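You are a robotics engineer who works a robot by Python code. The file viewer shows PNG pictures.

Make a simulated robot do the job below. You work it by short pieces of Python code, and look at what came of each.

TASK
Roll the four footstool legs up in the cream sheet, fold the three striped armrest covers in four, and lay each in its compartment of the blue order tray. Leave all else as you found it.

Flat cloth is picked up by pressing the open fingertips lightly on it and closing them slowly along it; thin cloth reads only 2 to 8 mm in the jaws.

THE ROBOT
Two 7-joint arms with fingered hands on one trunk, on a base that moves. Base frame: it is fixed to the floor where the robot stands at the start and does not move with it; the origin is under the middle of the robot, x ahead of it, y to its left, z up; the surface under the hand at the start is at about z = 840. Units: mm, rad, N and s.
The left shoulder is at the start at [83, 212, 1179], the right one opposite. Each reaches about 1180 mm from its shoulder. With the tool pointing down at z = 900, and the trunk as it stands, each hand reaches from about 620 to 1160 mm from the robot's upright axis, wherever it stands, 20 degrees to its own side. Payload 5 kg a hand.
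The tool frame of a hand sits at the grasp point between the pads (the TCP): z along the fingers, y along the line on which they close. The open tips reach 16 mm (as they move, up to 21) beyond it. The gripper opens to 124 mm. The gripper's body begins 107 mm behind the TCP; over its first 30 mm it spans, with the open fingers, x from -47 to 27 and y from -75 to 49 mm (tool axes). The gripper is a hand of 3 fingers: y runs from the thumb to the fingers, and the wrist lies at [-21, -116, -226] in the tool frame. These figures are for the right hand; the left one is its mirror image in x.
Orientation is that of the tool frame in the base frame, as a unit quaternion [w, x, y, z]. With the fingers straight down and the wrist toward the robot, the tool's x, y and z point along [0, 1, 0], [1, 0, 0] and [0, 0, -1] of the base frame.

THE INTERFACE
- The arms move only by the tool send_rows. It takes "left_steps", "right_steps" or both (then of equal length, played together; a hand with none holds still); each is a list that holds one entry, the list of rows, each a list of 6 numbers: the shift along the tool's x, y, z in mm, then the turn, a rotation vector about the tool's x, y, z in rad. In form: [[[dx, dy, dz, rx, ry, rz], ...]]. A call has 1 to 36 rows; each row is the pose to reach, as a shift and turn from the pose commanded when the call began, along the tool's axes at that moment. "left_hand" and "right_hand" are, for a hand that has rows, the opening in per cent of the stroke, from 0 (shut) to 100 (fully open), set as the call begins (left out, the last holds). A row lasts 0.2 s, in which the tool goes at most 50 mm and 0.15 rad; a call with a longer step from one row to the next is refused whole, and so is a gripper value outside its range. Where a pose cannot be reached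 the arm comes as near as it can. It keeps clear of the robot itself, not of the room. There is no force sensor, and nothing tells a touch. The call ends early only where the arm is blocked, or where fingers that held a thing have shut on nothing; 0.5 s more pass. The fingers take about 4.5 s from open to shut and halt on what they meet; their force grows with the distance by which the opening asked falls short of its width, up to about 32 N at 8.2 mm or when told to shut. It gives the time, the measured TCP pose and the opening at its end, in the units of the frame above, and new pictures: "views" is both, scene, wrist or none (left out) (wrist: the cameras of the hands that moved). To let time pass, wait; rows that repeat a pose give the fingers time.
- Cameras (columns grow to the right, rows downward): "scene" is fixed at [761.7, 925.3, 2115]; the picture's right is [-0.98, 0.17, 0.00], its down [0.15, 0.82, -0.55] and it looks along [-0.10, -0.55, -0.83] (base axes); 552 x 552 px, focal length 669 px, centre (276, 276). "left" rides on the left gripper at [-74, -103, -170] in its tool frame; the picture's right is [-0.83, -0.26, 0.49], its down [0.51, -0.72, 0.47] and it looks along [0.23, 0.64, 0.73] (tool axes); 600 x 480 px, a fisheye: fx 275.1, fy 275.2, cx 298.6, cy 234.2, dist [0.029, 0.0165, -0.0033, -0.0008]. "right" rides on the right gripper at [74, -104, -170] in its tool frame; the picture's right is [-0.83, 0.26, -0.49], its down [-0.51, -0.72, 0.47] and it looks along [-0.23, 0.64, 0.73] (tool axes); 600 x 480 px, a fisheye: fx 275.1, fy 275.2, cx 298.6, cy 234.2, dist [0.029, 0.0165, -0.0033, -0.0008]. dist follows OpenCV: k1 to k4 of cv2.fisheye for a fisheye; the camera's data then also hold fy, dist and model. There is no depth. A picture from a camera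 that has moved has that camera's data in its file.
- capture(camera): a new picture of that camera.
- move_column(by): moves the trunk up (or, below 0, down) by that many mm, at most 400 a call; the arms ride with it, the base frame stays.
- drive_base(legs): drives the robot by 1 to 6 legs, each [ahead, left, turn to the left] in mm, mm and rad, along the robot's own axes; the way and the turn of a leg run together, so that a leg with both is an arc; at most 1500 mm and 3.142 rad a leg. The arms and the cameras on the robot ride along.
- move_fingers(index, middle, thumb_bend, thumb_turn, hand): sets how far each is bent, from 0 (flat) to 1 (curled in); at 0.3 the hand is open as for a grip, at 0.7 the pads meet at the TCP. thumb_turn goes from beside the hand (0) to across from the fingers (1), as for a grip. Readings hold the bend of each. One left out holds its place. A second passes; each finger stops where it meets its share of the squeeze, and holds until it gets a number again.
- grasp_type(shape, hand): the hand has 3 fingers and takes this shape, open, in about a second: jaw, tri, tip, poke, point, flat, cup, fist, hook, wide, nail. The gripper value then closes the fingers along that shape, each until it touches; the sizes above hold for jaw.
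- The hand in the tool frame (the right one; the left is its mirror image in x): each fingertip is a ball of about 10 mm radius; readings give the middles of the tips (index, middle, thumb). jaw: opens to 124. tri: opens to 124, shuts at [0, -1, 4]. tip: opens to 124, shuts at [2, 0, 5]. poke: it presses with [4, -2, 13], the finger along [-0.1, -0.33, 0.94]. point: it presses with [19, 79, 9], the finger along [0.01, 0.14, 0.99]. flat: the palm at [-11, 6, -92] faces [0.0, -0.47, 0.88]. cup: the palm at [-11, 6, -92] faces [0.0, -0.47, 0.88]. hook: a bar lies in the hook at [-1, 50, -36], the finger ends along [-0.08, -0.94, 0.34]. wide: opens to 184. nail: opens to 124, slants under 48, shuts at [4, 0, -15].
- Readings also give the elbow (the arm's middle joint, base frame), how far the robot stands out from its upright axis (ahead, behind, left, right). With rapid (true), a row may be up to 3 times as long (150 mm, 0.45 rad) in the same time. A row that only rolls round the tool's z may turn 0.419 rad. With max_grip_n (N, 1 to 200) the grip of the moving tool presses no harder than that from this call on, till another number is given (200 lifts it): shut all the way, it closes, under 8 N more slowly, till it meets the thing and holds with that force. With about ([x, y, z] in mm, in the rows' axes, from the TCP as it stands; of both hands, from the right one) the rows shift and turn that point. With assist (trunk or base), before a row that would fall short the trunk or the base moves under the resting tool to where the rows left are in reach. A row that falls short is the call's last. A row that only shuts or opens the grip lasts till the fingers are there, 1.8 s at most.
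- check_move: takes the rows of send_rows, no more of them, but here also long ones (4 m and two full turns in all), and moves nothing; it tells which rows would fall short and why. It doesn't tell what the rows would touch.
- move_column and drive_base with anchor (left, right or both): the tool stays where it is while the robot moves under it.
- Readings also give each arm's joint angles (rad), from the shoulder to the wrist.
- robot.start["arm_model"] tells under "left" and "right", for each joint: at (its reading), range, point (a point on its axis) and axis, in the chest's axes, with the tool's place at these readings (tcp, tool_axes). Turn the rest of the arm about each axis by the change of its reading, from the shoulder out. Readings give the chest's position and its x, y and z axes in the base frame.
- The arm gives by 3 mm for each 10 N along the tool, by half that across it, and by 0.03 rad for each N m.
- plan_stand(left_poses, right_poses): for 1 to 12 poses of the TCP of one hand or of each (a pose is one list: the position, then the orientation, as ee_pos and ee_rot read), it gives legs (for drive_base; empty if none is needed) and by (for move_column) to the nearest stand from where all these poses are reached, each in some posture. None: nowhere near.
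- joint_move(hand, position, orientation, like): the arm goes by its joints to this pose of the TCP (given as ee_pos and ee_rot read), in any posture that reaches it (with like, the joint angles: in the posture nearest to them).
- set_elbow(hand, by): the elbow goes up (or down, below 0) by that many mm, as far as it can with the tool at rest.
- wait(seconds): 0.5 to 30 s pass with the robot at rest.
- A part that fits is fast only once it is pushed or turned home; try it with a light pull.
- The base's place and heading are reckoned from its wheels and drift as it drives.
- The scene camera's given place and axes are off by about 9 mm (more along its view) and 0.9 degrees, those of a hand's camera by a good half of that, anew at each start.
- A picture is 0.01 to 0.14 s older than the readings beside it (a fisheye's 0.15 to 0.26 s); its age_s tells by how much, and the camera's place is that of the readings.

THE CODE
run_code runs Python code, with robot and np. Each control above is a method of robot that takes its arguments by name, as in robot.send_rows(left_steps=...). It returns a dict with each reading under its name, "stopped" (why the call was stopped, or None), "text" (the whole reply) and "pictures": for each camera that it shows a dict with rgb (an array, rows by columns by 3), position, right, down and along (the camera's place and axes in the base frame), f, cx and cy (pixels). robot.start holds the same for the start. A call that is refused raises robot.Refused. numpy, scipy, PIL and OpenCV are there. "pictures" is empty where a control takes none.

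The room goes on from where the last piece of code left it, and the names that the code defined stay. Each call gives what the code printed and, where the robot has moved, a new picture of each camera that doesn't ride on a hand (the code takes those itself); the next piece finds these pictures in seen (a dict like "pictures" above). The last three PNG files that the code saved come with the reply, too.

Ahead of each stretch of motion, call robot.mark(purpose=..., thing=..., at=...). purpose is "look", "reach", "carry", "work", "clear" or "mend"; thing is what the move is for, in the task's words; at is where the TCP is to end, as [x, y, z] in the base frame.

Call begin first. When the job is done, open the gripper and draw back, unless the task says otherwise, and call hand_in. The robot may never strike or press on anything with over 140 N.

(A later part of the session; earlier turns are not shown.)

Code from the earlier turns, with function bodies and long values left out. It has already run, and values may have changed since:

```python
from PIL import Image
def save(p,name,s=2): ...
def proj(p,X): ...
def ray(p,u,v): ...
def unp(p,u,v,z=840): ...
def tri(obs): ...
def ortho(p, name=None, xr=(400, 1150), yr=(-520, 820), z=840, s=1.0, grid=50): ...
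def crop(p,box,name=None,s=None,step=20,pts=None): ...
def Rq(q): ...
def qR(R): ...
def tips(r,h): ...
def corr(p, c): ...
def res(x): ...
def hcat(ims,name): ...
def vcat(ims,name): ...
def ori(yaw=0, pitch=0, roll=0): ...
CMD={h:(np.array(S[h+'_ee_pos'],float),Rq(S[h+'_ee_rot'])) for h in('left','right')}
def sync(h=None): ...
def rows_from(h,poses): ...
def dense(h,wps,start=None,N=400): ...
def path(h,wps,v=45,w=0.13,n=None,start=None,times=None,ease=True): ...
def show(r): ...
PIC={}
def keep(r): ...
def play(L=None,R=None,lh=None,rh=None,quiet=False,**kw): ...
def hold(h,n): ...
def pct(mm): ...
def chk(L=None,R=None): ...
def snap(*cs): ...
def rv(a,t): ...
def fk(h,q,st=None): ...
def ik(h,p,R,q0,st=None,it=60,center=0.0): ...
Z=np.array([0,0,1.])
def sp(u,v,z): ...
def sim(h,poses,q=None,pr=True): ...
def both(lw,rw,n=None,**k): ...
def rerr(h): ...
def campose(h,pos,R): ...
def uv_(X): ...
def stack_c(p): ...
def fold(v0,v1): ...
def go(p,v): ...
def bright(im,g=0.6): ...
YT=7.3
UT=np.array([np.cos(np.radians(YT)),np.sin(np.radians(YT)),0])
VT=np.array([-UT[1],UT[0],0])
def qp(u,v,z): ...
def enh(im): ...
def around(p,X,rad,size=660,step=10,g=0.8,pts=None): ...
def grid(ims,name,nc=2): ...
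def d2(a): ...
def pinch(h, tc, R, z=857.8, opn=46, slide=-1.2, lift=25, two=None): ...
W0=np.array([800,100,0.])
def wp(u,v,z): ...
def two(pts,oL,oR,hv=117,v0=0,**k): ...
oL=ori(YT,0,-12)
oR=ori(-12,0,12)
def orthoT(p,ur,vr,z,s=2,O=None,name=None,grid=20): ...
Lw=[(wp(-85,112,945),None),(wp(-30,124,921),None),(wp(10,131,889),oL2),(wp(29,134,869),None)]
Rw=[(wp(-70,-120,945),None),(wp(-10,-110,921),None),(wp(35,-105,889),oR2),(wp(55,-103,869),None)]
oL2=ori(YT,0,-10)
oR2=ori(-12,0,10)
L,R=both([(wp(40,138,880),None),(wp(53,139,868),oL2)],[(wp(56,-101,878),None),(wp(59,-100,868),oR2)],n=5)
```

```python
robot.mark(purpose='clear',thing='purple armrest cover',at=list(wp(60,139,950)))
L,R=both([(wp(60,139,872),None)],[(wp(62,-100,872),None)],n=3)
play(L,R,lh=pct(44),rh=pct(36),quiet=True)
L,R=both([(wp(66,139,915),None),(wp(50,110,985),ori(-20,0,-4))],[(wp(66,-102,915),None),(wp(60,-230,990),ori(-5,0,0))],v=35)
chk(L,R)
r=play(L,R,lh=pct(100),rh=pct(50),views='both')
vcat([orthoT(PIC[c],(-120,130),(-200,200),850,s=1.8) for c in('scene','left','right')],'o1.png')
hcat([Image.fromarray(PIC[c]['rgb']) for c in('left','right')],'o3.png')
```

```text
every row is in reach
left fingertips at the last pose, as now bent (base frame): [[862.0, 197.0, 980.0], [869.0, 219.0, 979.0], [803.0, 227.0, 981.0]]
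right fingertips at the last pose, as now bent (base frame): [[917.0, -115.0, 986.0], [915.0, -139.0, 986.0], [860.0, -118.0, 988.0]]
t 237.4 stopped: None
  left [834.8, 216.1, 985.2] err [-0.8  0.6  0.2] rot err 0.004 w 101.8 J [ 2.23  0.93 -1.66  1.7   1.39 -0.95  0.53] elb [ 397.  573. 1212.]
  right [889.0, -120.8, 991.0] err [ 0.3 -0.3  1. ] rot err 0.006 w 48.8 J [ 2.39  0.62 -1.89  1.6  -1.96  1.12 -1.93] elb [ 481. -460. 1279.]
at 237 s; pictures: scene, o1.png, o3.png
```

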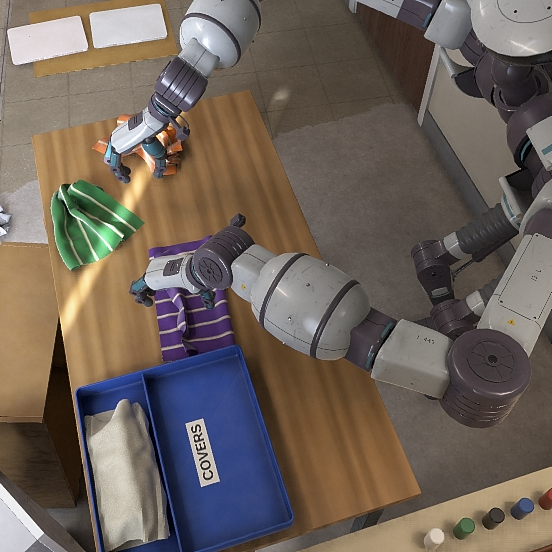

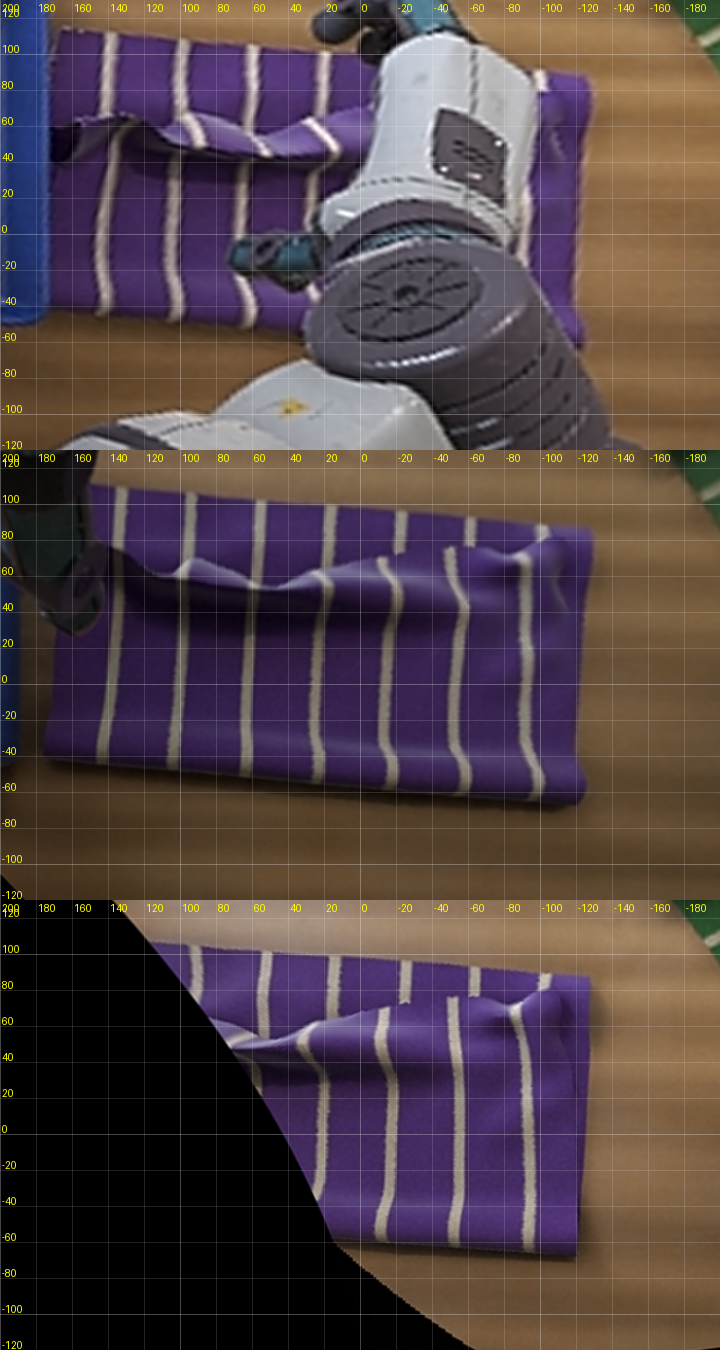

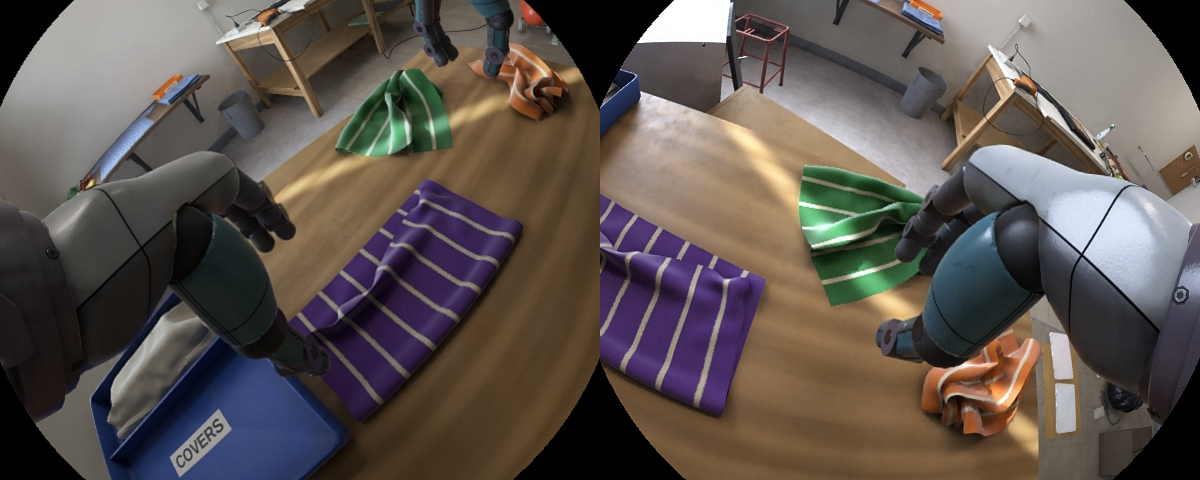

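```python
robot.mark(purpose='mend',thing='purple armrest cover',at=list(wp(62,108,861)))
Rs=ori(YT-5,-0.3)
L=path('left',[(wp(56,108,930),Rs),(wp(50,108,892),None)],n=12)
r=play(L=L,lh=pct(24),views='wrist'); a=Image.fromarray(PIC['left']['rgb'])
r=play(L=path('left',[(wp(40,108,878),None),(wp(28,108,866),None),(wp(27,108,860),None)],n=5),views='wrist'); b=Image.fromarray(PIC['left']['rgb'])
print(tips(r,'left').round(1),rerr('left'))
r=play(L=[(wp(27+2.7*i,108,860),Rs) for i in range(1,12)],lh=pct(84),views='wrist'); c=Image.fromarray(PIC['left']['rgb'])
r=play(L=path('left',[(wp(57,108,905),None)],v=18),views='both'); d=Image.fromarray(PIC['left']['rgb'])
grid([a,b,c,d],'o3.png'); snap('right')
vcat([orthoT(PIC[c],(-120,130),(-200,200),850,s=1.8) for c in('scene','left','right')],'o1.png')
```

```text
t 240.1 stopped: None
  left [835.5, 213.3, 891.8] err [-0.4 -0.2 -0.2] rot err 0.005 w 24.1 J [ 2.18  0.86 -1.78  1.77  1.   -1.07  1.14] elb [ 423.  550. 1192.]
  right [889.2, -120.9, 990.8] err [ 0.5 -0.4  0.8] rot err 0.008 w 48.8 J [ 2.39  0.62 -1.89  1.6  -1.96  1.12 -1.93] elb [ 481. -460. 1278.]
t 241.6 stopped: None
  left [812.6, 210.1, 861.1] err [-0.5 -0.5  1.1] rot err 0.004 w 24.4 J [ 2.14  0.88 -1.8   1.82  0.92 -1.06  1.21] elb [ 416.  557. 1180.]
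  right [888.5, -121.1, 990.2] err [-0.2 -0.6  0.2] rot err 0.008 w 48.8 J [ 2.39  0.61 -1.89  1.6  -1.96  1.12 -1.93] elb [ 481. -460. 1279.]
[[834.3 203.  856.5]
 [833.1 226.1 857.1]
 [789.8 208.6 858. ]] [-0.0024 -0.0028  0.0006]
t 244.2 stopped: None
  left [841.9, 213.8, 860.8] err [-0.6 -0.5  0.8] rot err 0.003 w 52.5 J [ 2.13  0.84 -1.78  1.73  0.96 -1.03  1.16] elb [ 427.  545. 1177.]
  right [888.8, -121.0, 990.7] err [ 0.1 -0.5  0.7] rot err 0.010 w 48.8 J [ 2.39  0.61 -1.89  1.6  -1.96  1.12 -1.93] elb [ 481. -460. 1279.]
t 245.7 stopped: None
  left [842.3, 214.3, 905.1] err [-0.5 -0.1  0.1] rot err 0.005 w 81.4 J [ 2.19  0.85 -1.77  1.75  1.02 -1.08  1.12] elb [ 424.  548. 1196.]
  right [889.1, -121.0, 990.6] err [ 0.4 -0.5  0.6] rot err 0.008 w 48.8 J [ 2.39  0.61 -1.89  1.6  -1.96  1.12 -1.93] elb [ 481. -460. 1279.]
at 246 s; pictures: scene, o3.png, o1.png
```

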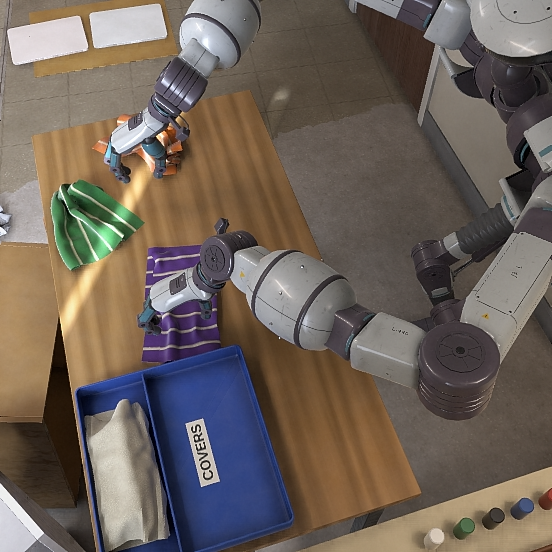

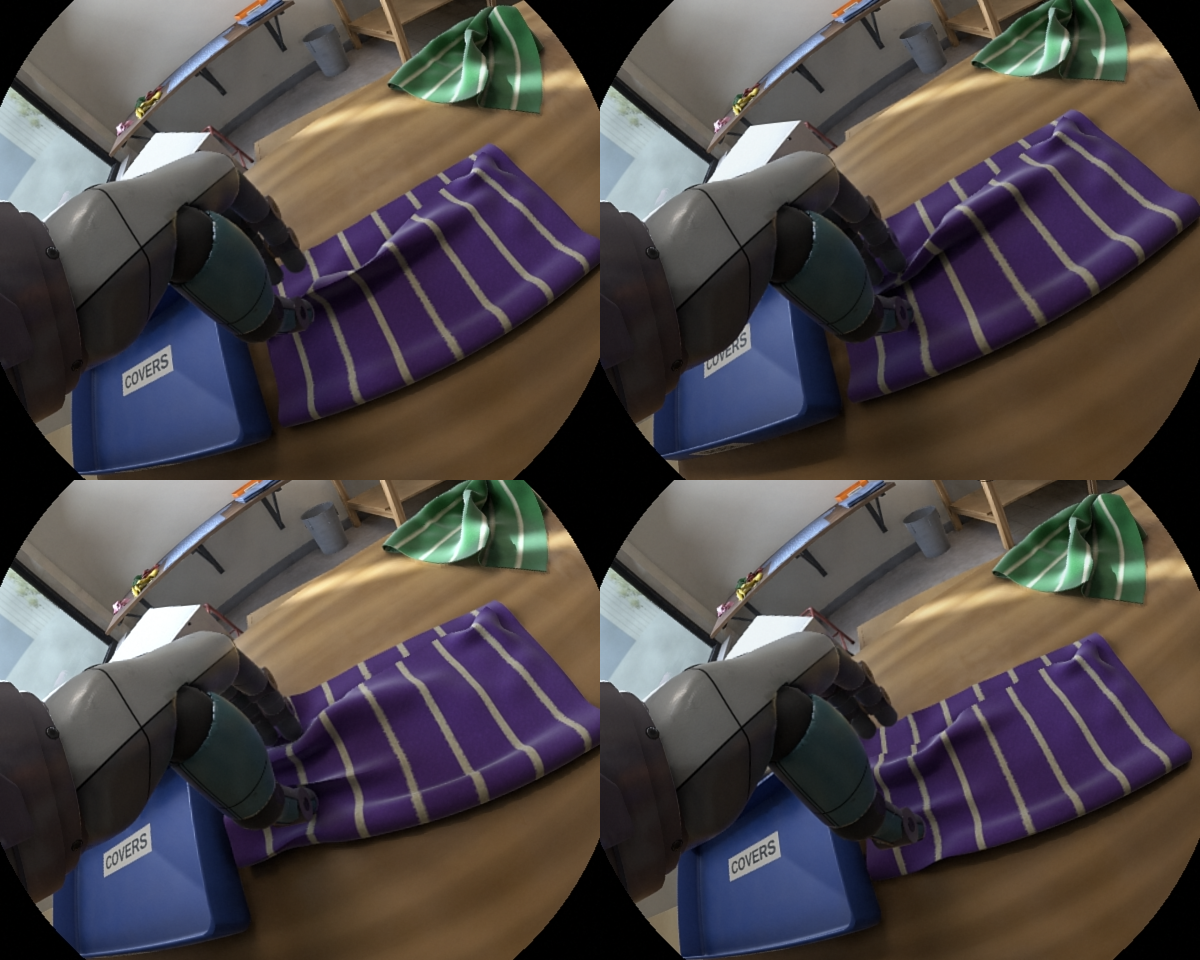

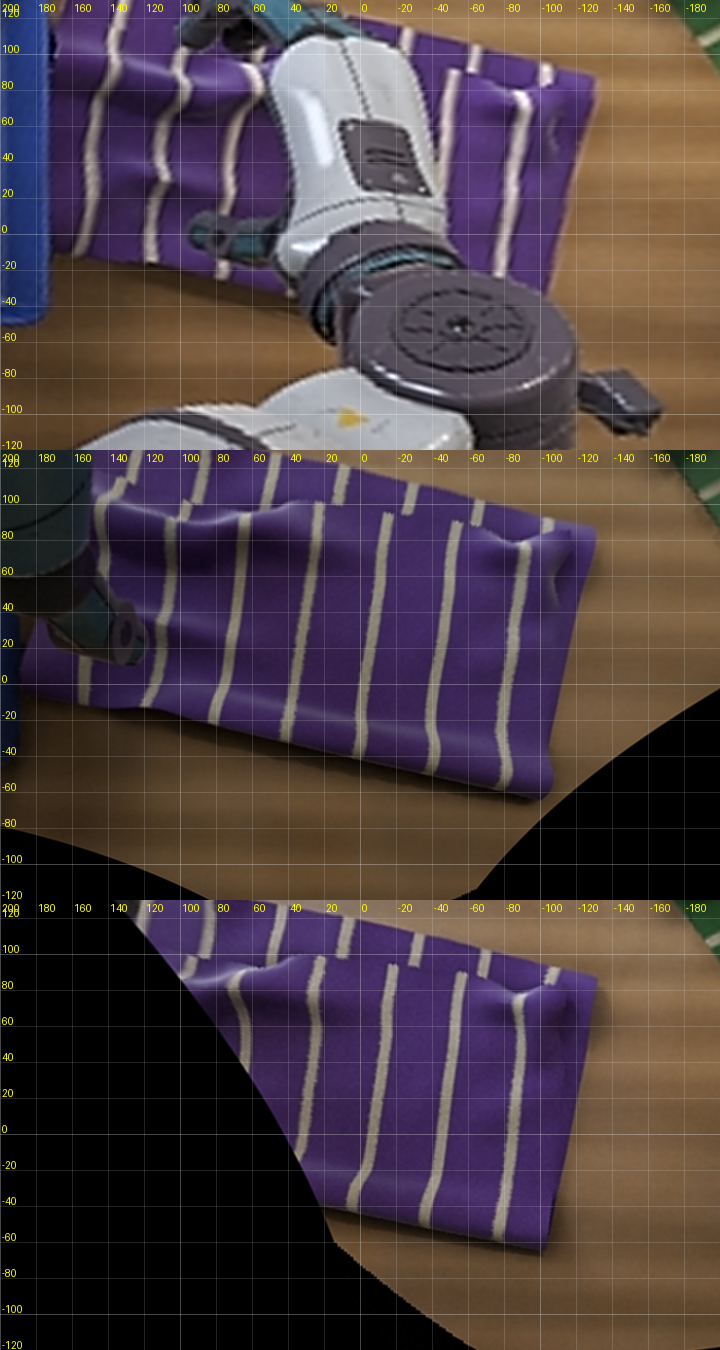

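```python
yw=YT-11-90; Rm=ori(yw,-0.2)
robot.mark(purpose='reach',thing='purple armrest cover',at=list(wp(35,29,861)))
L=path('left',[(wp(45,65,925),ori(-50)),(wp(35,29,905),Rm)])
R=path('right',[(wp(60,-300,1000),ori(-5))],n=8)
chk(L,R+[R[-1]]*(len(L)-len(R))); sim('left',L)
r=play(L,R,lh=pct(72),views='both')
print([( (t-W0)@UT,(t-W0)@VT) for t in tips(r,'left')])
vcat([orthoT(PIC[c],(-100,170),(-180,220),850,s=1.7) for c in('scene','left')],'o1.png')
```

```text
every row is in reach
left fingertips at the last pose, as now bent (base frame): [[819.0, 83.0, 900.0], [842.0, 82.0, 900.0], [834.0, 186.0, 902.0]]
right fingertips at the last pose, as now bent (base frame): [[933.0, -185.0, 996.0], [931.0, -209.0, 996.0], [862.0, -187.0, 998.0]]
left max err 0.1 0.001 lowest elbow [ 481.  477. 1147.] end q [ 2.03  0.66 -1.53  1.29  2.08 -1.22 -1.12] end elbow [ 481.  477. 1147.]
t 249.2 stopped: None
  left [830.6, 133.9, 905.2] err [-0.4  0.7  0.2] rot err 0.006 w 71.8 J [ 2.02  0.66 -1.51  1.29  2.07 -1.23 -1.11] elb [ 481.  478. 1143.]
  right [897.8, -190.3, 1000.6] err [ 0.2 -0.4  0.6] rot err 0.006 w 48.8 J [ 2.4   0.71 -1.88  1.58 -1.93  1.08 -2.06] elb [ 455. -499. 1274.]
[(np.float64(17.73863691421807), np.float64(-13.874143664880208)), (np.float64(39.84474329267875), np.float64(-18.065809298512686)), (np.float64(43.18672720592236), np.float64(75.24512866442724))]
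at 249 s; pictures: scene, o1.png
```

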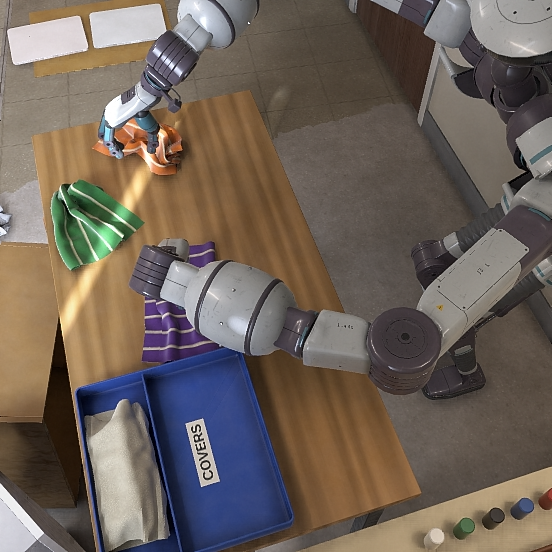

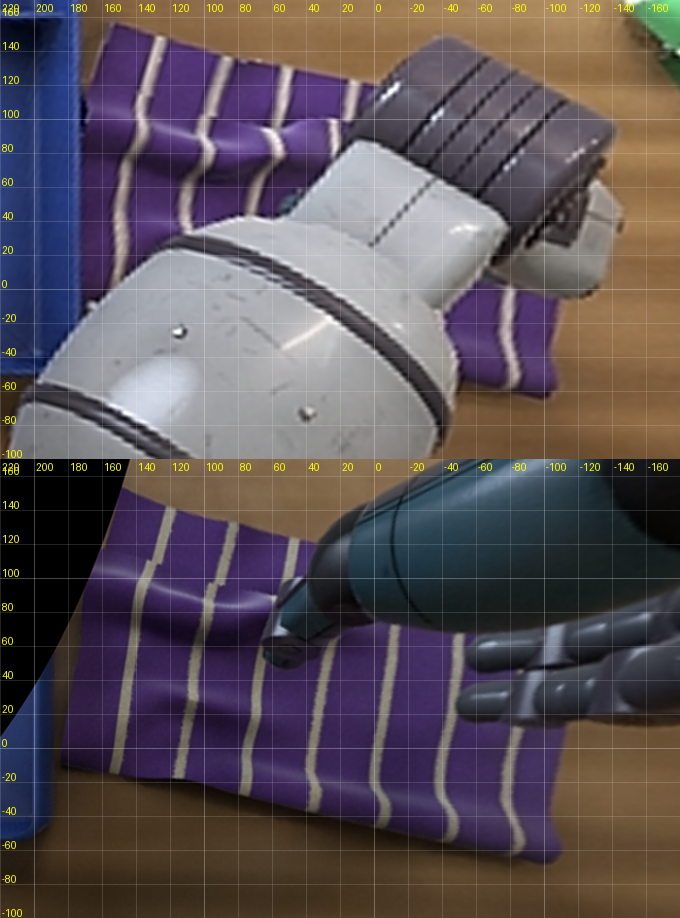

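```python
robot.mark(purpose='work',thing='purple armrest cover',at=list(wp(36,28,859)))
a,b=pinch('left',wp(36,28,0),Rm,z=858.5,opn=72,slide=0)
snap('scene','right')
grid([a,b,crop(PIC['scene'],(120,220,270,380),step=0,s=3),Image.fromarray(PIC['right']['rgb'])],'o3.png')
```

```text
down [831.7, 131.8, 860.5] [855.7 855.3 857.4] [-0.0035 -0.     -0.0046]
shut [831.5, 132.1, 861.1] 0.0 [[-8.2, 6.1, 5.9], [14.0, 5.0, 4.5], [0.8, -13.8, 4.1]]
at 257 s; pictures: scene, o3.png
```

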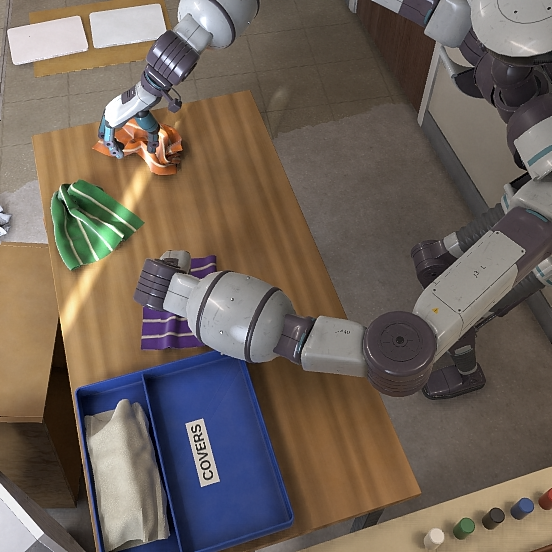

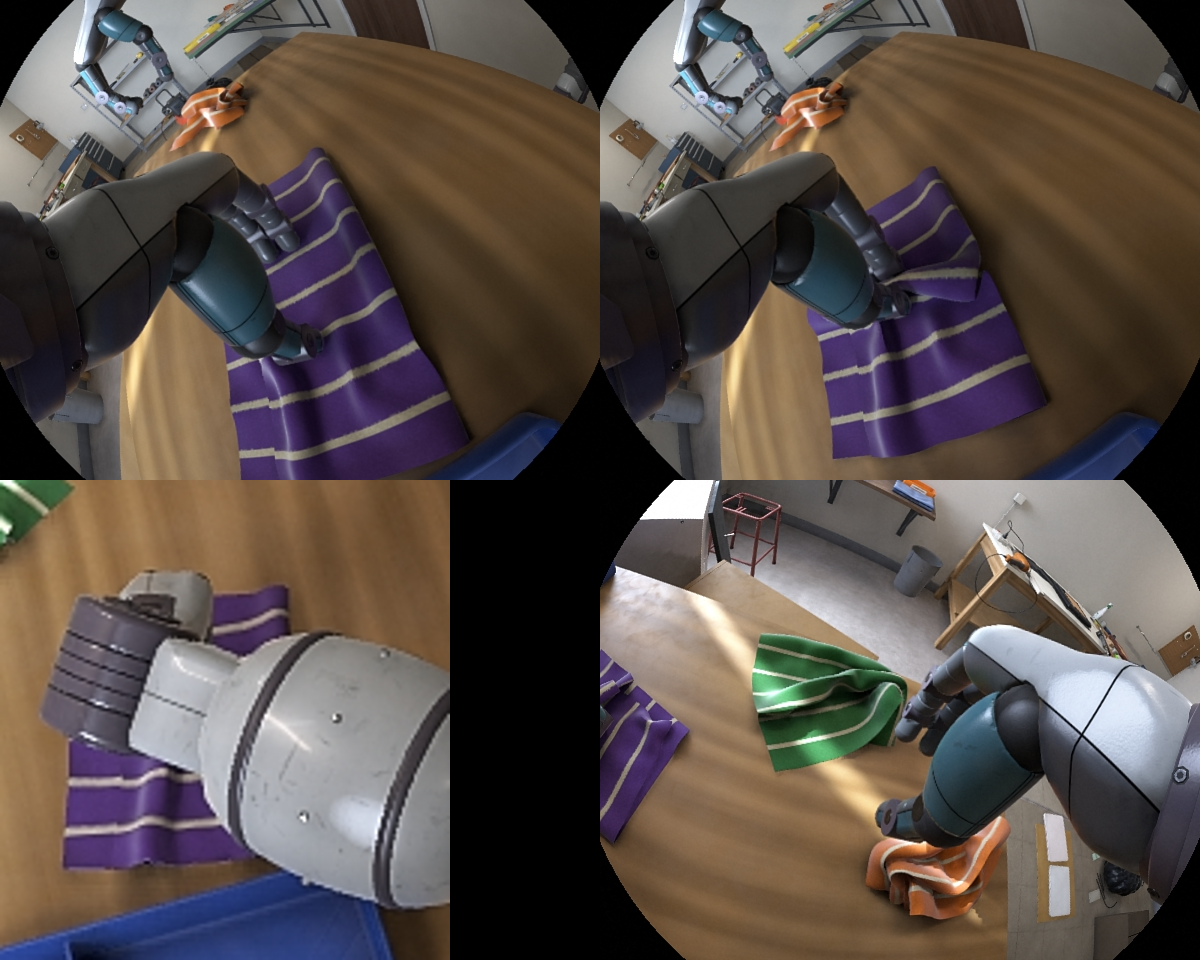

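```python
robot.mark(purpose='carry',thing='purple armrest cover',at=list(wp(36,28,1030)))
r=play(L=path('left',[(wp(36,28,920),None),(wp(30,40,1030),ori(YT-90))],v=22),views='both')
snap('right')
grid([Image.fromarray(PIC['left']['rgb']),crop(PIC['scene'],(100,200,270,380),step=0,s=3),Image.fromarray(PIC['right']['rgb'])],'o3.png')
```

```text
t 259.2 stopped: None
  left [824.2, 144.2, 1029.4] err [-0.5  0.7 -0.6] rot err 0.008 w 0.0 J [ 2.17  0.73 -1.5   1.39  2.06 -1.23 -0.84] elb [ 463.  503. 1205.]
  right [898.1, -190.2, 1000.1] err [ 0.5 -0.3  0.1] rot err 0.006 w 48.8 J [ 2.39  0.71 -1.89  1.58 -1.93  1.08 -2.05] elb [ 455. -498. 1276.]
at 259 s; pictures: scene, o3.png
```

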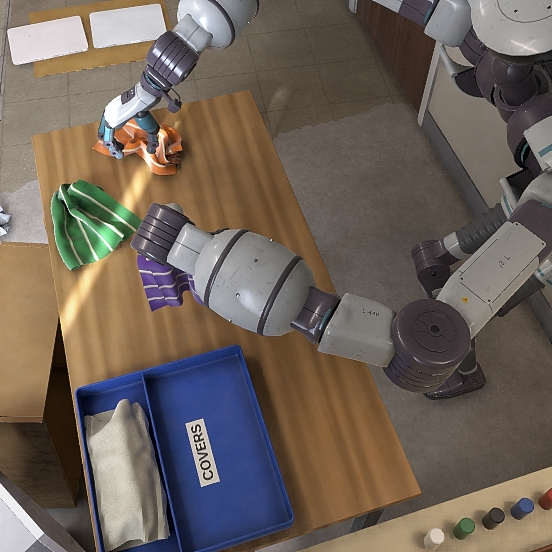

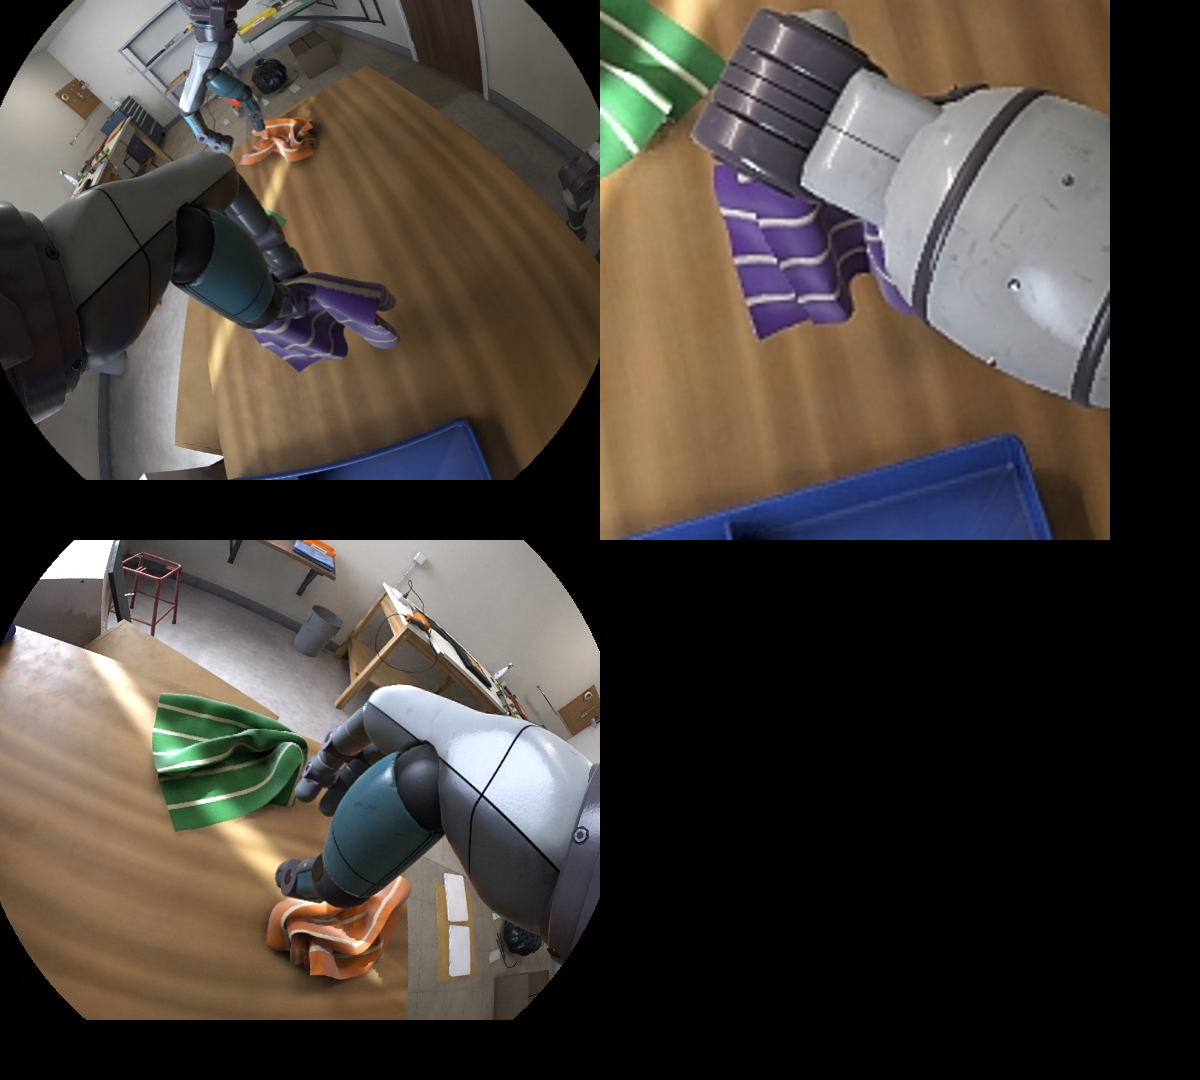

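```python
K=np.array([809,486,0.])
def kp(u,v,z): return K+u*UT+v*VT+z*Z
yw=YT-90
robot.mark(purpose='carry',thing='purple armrest cover',at=list(kp(-8,-45,884)))
L=path('left',[(kp(-8,-215,1022),ori(yw,3)),(kp(-8,-165,985),ori(yw,8))],v=40,ease=False)
L+=path('left',[(kp(-8,-135,955),ori(yw,15)),(kp(-8,-85,912),ori(yw,27)),(kp(-8,-45,884),ori(yw,34))],start=L[-1],v=20)
chk(L=L); sim('left',L)
r=play(L=L,views='both')
grid([Image.fromarray(PIC['left']['rgb']),crop(PIC['scene'],(120,320,320,480),step=0,s=3)],'o3.png')
```

```text
every row is in reach
left fingertips at the last pose, as now bent (base frame): [[800.0, 431.0, 882.0], [821.0, 437.0, 883.0], [806.0, 450.0, 873.0]]
left max err 0.1 0.001 lowest elbow [ 370.  582. 1076.] end q [ 1.73  0.95 -1.26  0.87  2.65 -1.5  -1.7 ] end elbow [ 370.  582. 1076.]
t 263.0 stopped: None
  left [805.9, 440.0, 883.8] err [-0.9 -0.3 -0.2] rot err 0.003 w 0.0 J [ 1.64  0.93 -1.04  0.88  2.51 -1.53 -1.64] elb [ 366.  578. 1051.]
  right [898.0, -190.4, 1000.3] err [ 0.4 -0.5  0.3] rot err 0.006 w 48.8 J [ 2.4   0.71 -1.88  1.58 -1.93  1.08 -2.06] elb [ 455. -499. 1274.]
at 263 s; pictures: scene, o3.png
```

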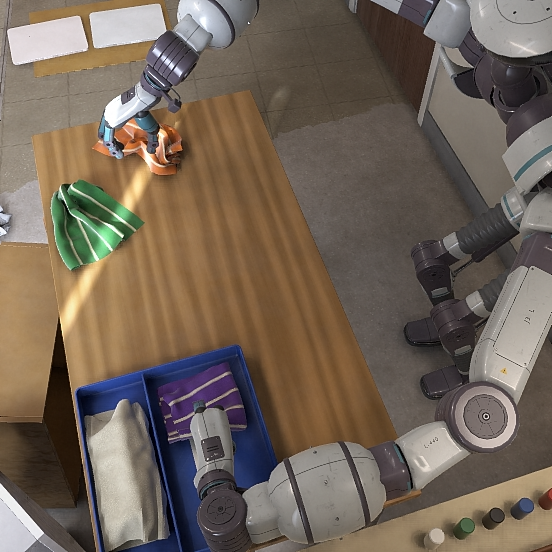

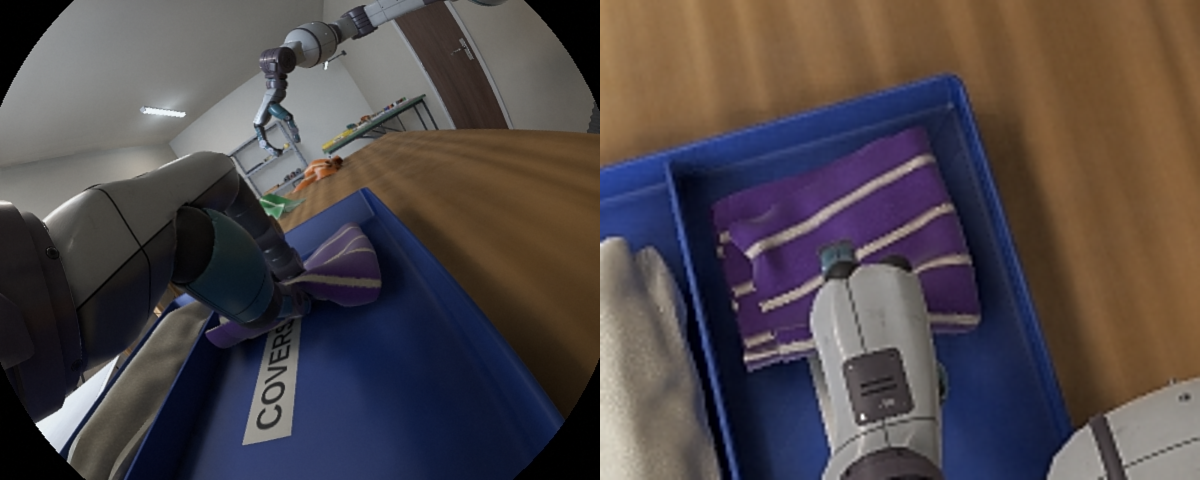

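```python
robot.mark(purpose='clear',thing='purple armrest cover',at=list(kp(-8,20,985)))
play(L=[(kp(-8,-43,885),CMD['left'][1])]*3,lh=pct(36),quiet=True)
L=path('left',[(kp(-8,-15,888),None),(kp(-8,15,910),ori(yw,30)),(kp(0,10,985),ori(yw+12,15))],v=22,w=.1)
r=play(L=L,views='both')
grid([Image.fromarray(PIC['left']['rgb']),crop(PIC['scene'],(120,320,320,480),step=0,s=3)],'o3.png')
```

```text
t 266.1 stopped: None
  left [807.4, 495.2, 985.1] err [-0.3 -0.7  0.1] rot err 0.006 w 36.6 J [ 1.84  1.07 -1.11  1.09  2.22 -1.42 -1.27] elb [ 335.  616. 1123.]
  right [898.0, -190.5, 1000.2] err [ 0.4 -0.6  0.2] rot err 0.006 w 48.8 J [ 2.4   0.71 -1.88  1.58 -1.93  1.08 -2.06] elb [ 455. -499. 1274.]
at 266 s; pictures: scene, o3.png
```

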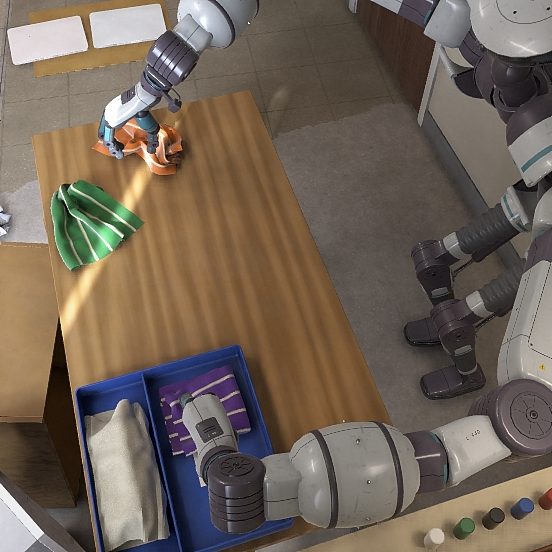

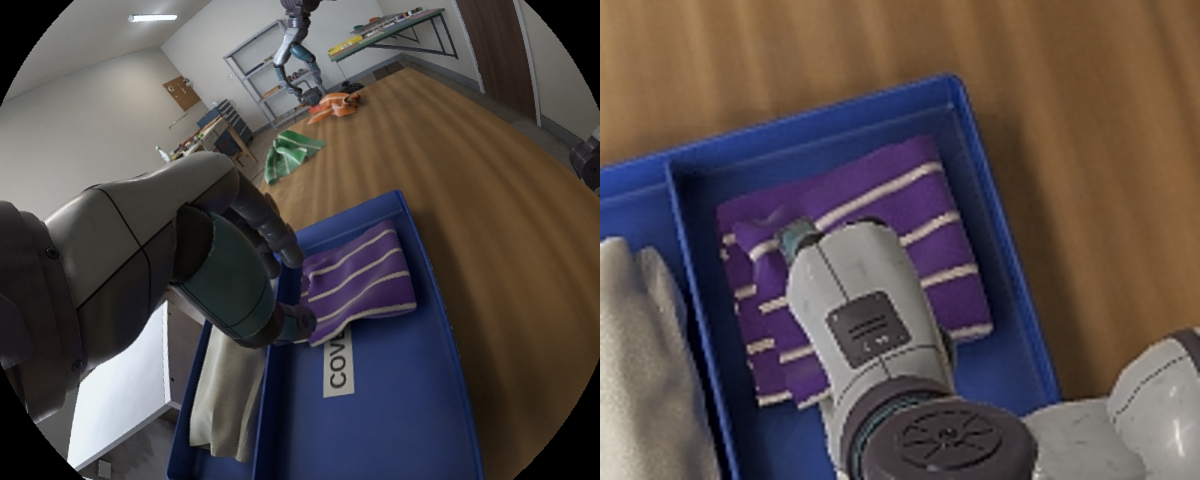

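```python
Cg=np.array([907,-99,0.]); yw=-52; opn=58
tc=Cg+23*d2(yw+90)+(opn/2+11-9)*d2(yw)
print(tc)
robot.mark(purpose='reach',thing='green armrest cover',at=list(tc+Z*859))
L=path('left',[([850,330,1030],ori(-40,6)),([900,230,1030],ori(-15,0))])
R=path('right',[(tc+[0,-10,940],ori(yw+6,1.2)),(tc+Z*905,ori(yw,1.2))],n=len(L))
chk(L,R)
r=play(L,R,rh=pct(opn),lh=pct(58),views='both')
print(tips(r,'right').round())
ortho(PIC['right'],'o2.png',xr=(860,1100),yr=(-200,60),z=844,s=3.2,grid=20)
hcat([crop(PIC['scene'],(130,330,310,490),step=0,s=4),Image.fromarray(PIC['left']['rgb'])],'o3.png')
```

```text
[ 944.20975307 -109.26811943    0.        ]
every row is in reach
left fingertips at the last pose, as now bent (base frame): [[924.0, 215.0, 1025.0], [931.0, 238.0, 1025.0], [872.0, 238.0, 1027.0]]
right fingertips at the last pose, as now bent (base frame): [[973.0, -132.0, 902.0], [954.0, -147.0, 902.0], [923.0, -81.0, 902.0]]
t 268.6 stopped: None
  left [899.7, 229.6, 1030.1] err [-0.3 -0.4  0.1] rot err 0.006 w 57.4 J [ 2.13  0.81 -1.43  1.52  1.28 -1.15  0.49] elb [ 438.  534. 1188.]
  right [944.1, -110.0, 905.6] err [-0.1 -0.7  0.6] rot err 0.004 w 56.6 J [ 2.26  0.32 -1.94  1.23 -1.98  1.48 -1.26] elb [ 545. -329. 1233.]
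[[ 974. -136.  901.]
 [ 955. -150.  901.]
 [ 919.  -78.  902.]]
at 269 s; pictures: scene, o2.png, o3.png
```

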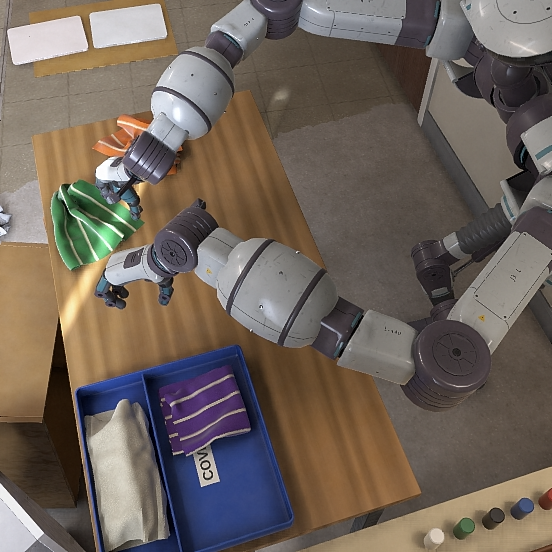

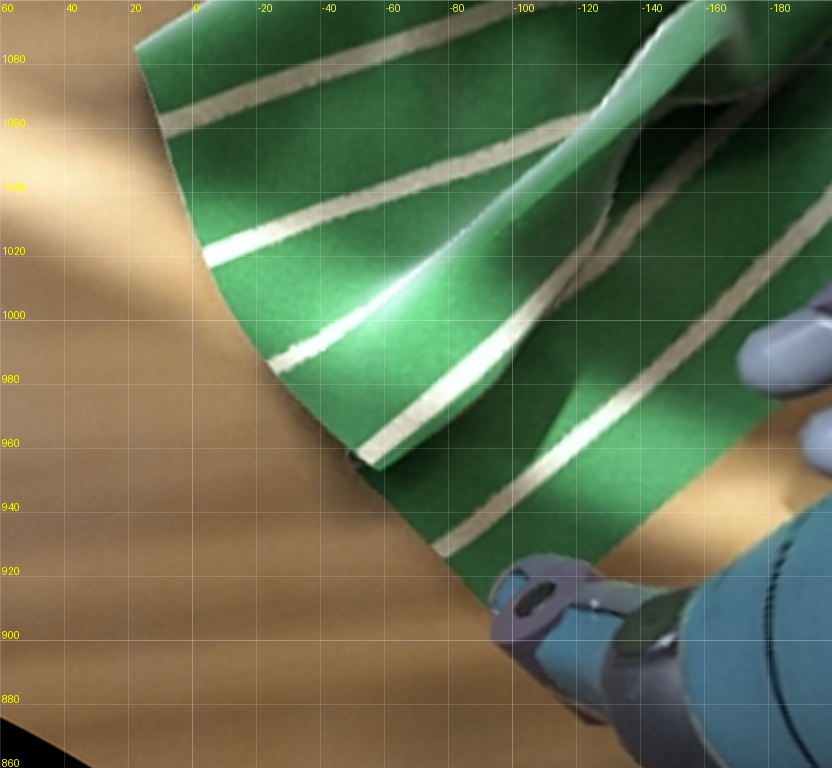

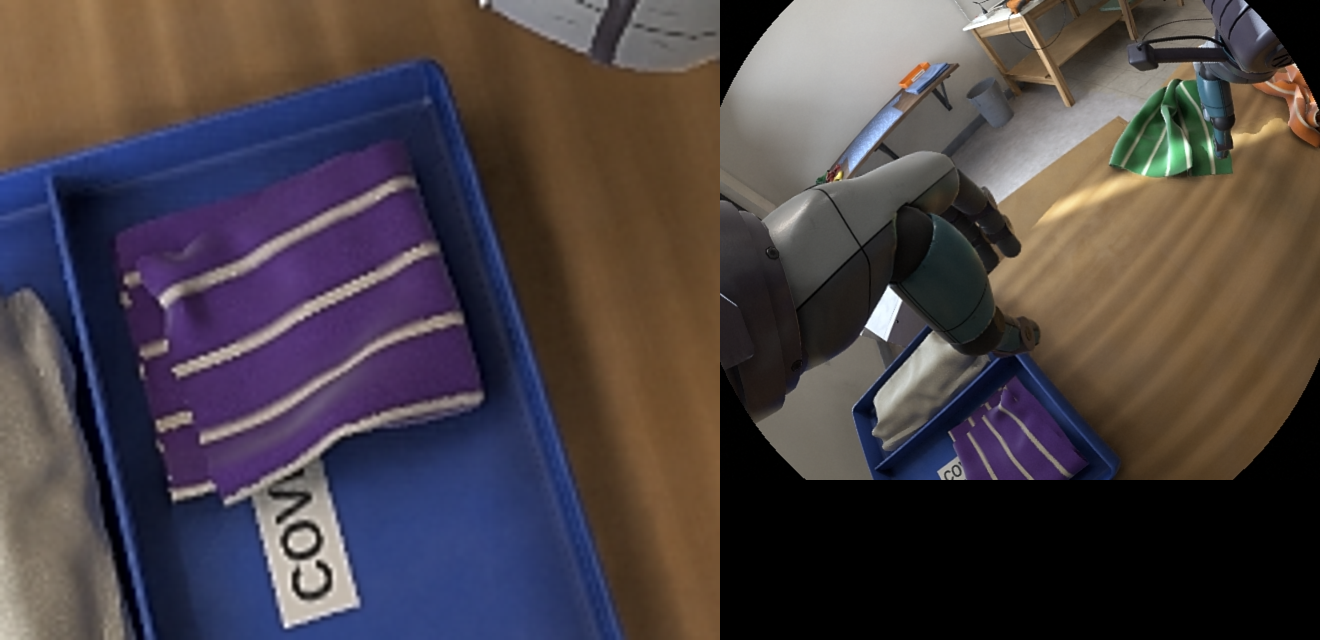

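```python
tc2=tc-3*d2(yw)+1.5*d2(yw+90); Rr=ori(-50,1.2)
a,b=pinch('right',tc2,Rr,z=858.5,opn=58,slide=1.2)
r=play(R=path('right',[(CMD['right'][0]+[-5,5,40],None)],v=16),views='both')
snap('left')
grid([a,b,Image.fromarray(PIC['left']['rgb']),Image.fromarray(PIC['right']['rgb'])],'o3.png')
```

```text
down [944.0, -107.0, 861.0] [856.3 856.7 857.3] [-0.0006  0.0006  0.004 ]
shut [951.7, -115.4, 862.0] 0.0 [[7.9, 5.7, 6.2], [-15.2, 3.4, 4.9], [0.5, -12.8, 3.8]]
t 274.4 stopped: None
  left [899.6, 230.0, 1030.1] err [-0.4  0.   0.1] rot err 0.005 w 57.4 J [ 2.13  0.81 -1.42  1.52  1.28 -1.15  0.49] elb [ 438.  535. 1188.]
  right [946.6, -110.9, 899.6] err [ 0.3 -0.7  0.8] rot err 0.003 w 0.0 J [ 2.25  0.32 -1.94  1.23 -1.99  1.46 -1.29] elb [ 545. -332. 1228.]
at 274 s; pictures: scene, o3.png
```

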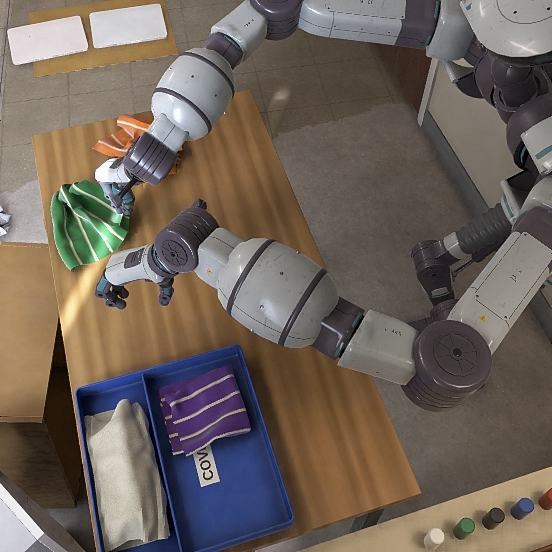

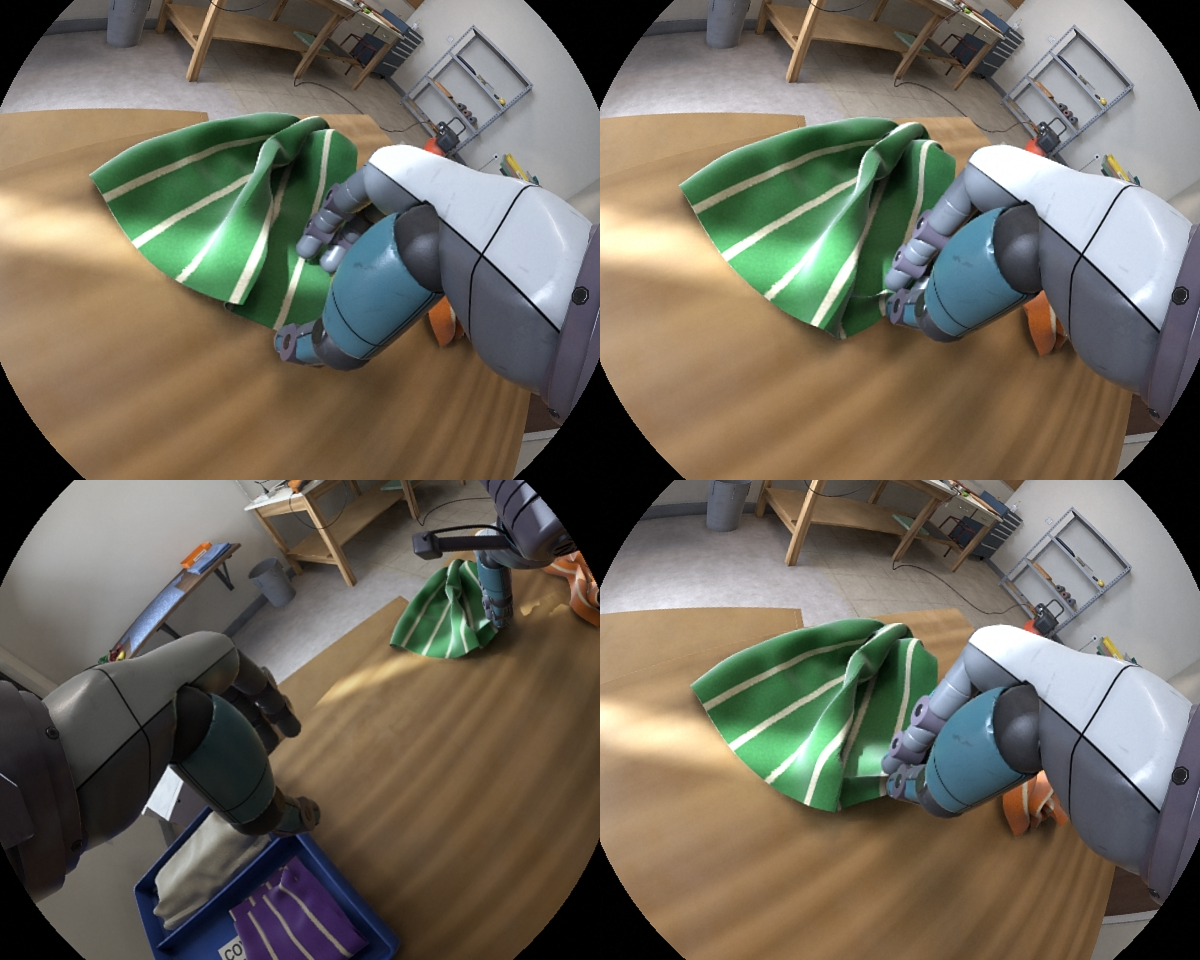

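```python
robot.mark(purpose='work',thing='green armrest cover',at=[830,-60,1170])
R=path('right',[([900,-85,1020],ori(-38,0)),([830,-60,1170],ori(-15,0))],v=32)
L=path('left',[([800,300,1010],ori(-10,0))],n=len(R))
chk(L,R)
r=play(L,R,views='both')
grid([Image.fromarray(PIC['left']['rgb']),Image.fromarray(PIC['right']['rgb']),crop(PIC['scene'],(60,100,260,300),step=0,s=3)],'o3.png')
```

```text
every row is in reach
left fingertips at the last pose, as now bent (base frame): [[836.0, 286.0, 1005.0], [841.0, 309.0, 1005.0], [760.0, 307.0, 1007.0]]
right fingertips at the last pose, as now bent (base frame): [[834.0, -51.0, 1165.0], [828.0, -75.0, 1166.0], [819.0, -58.0, 1166.0]]
t 277.1 stopped: None
  left [800.1, 300.4, 1009.9] err [ 0.1  0.4 -0.1] rot err 0.005 w 57.4 J [ 2.12  1.07 -1.45  1.82  1.23 -1.15  0.63] elb [ 344.  614. 1182.]
  right [830.5, -59.7, 1170.7] err [0.5 0.3 0.7] rot err 0.006 w 0.0 J [ 2.59  0.52 -1.76  1.62 -1.8   1.45 -1.78] elb [ 471. -420. 1367.]
at 277 s; pictures: scene, o3.png
```

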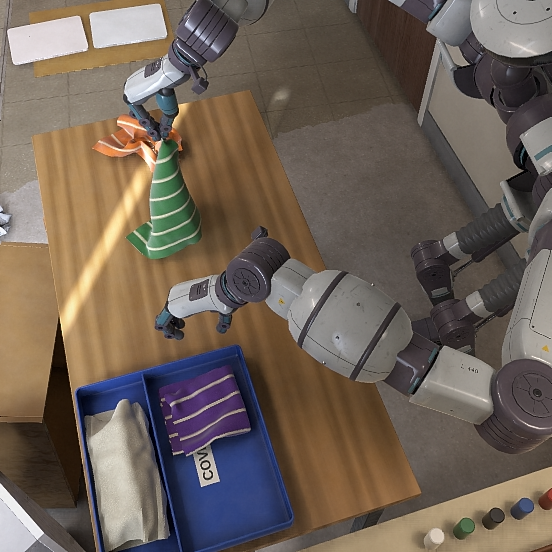

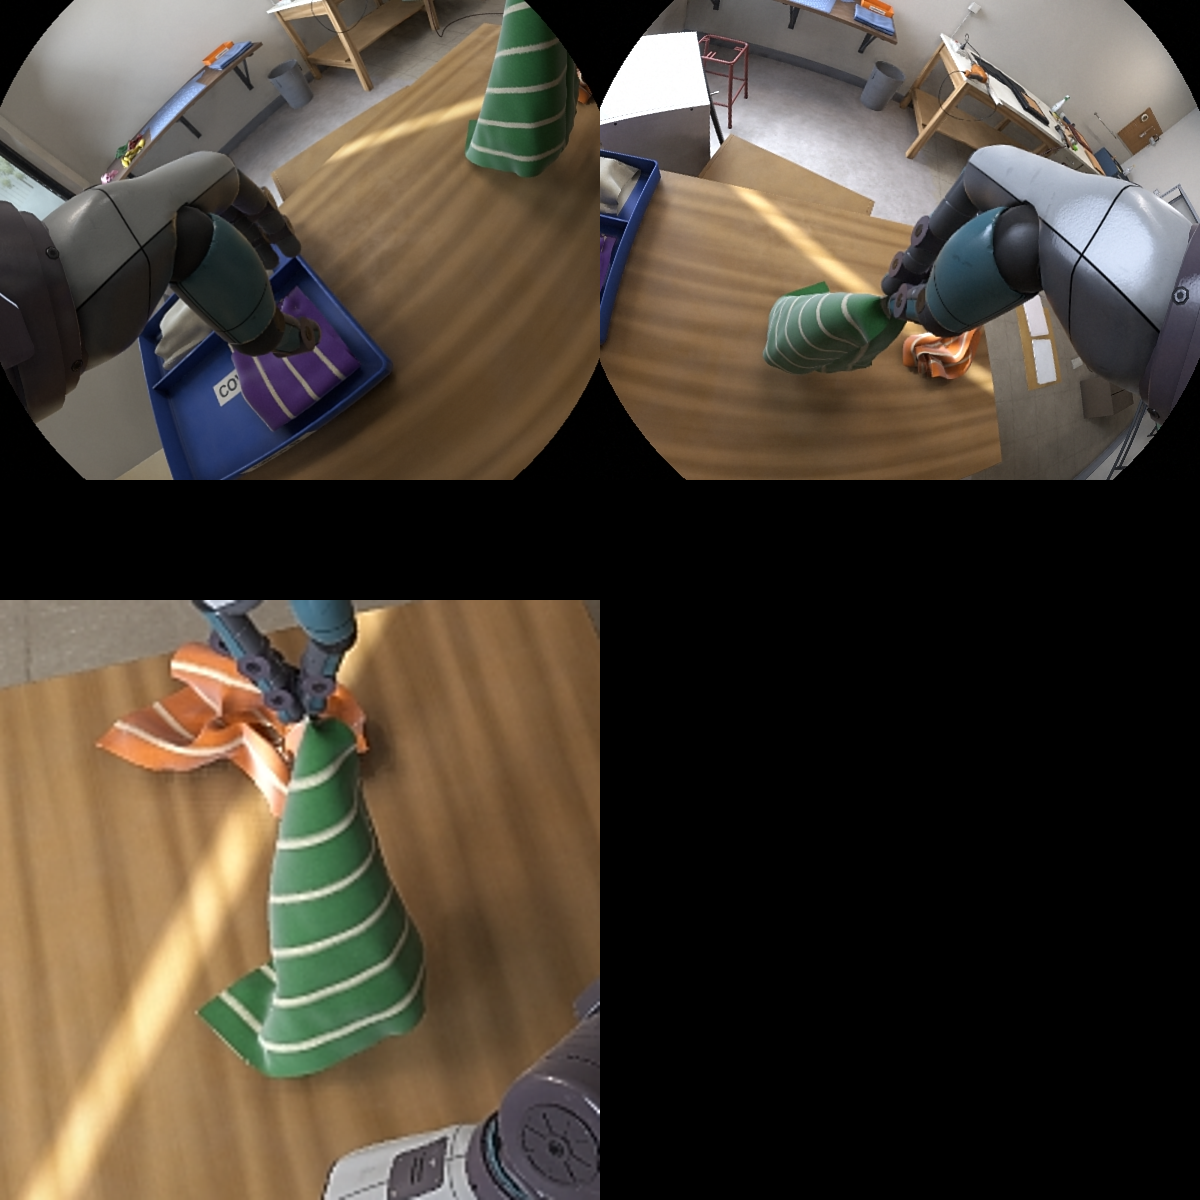

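```python
snap('scene','left','right')
from PIL import Image
import inspect
Image.fromarray(PIC['scene']['rgb']).resize((1104,1104),Image.LANCZOS).save('s.png')
Image.fromarray(PIC['left']['rgb']).resize((1200,960),Image.LANCZOS).save('l.png')
Image.fromarray(PIC['right']['rgb']).resize((1200,960),Image.LANCZOS).save('r.png')
print(CMD)
```

```text
{'left': (array([ 800.,  300., 1010.]), Rotation.from_matrix(array([[ 1.73648178e-01,  9.84807753e-01,  1.08743105e-33],
                            [ 9.84807753e-01, -1.73648178e-01,  1.10102222e-33],
                            [ 1.27312564e-33,  8.79720029e-34, -1.00000000e+00]]))), 'right': (array([ 830.,  -60., 1170.]), Rotation.from_matrix(array([[ 0.25881905,  0.96592583,  0.        ],
                            [ 0.96592583, -0.25881905,  0.        ],
                            [ 0.        ,  0.        , -1.        ]])))}
at 279 s; pictures: s.png, l.png, r.png
```

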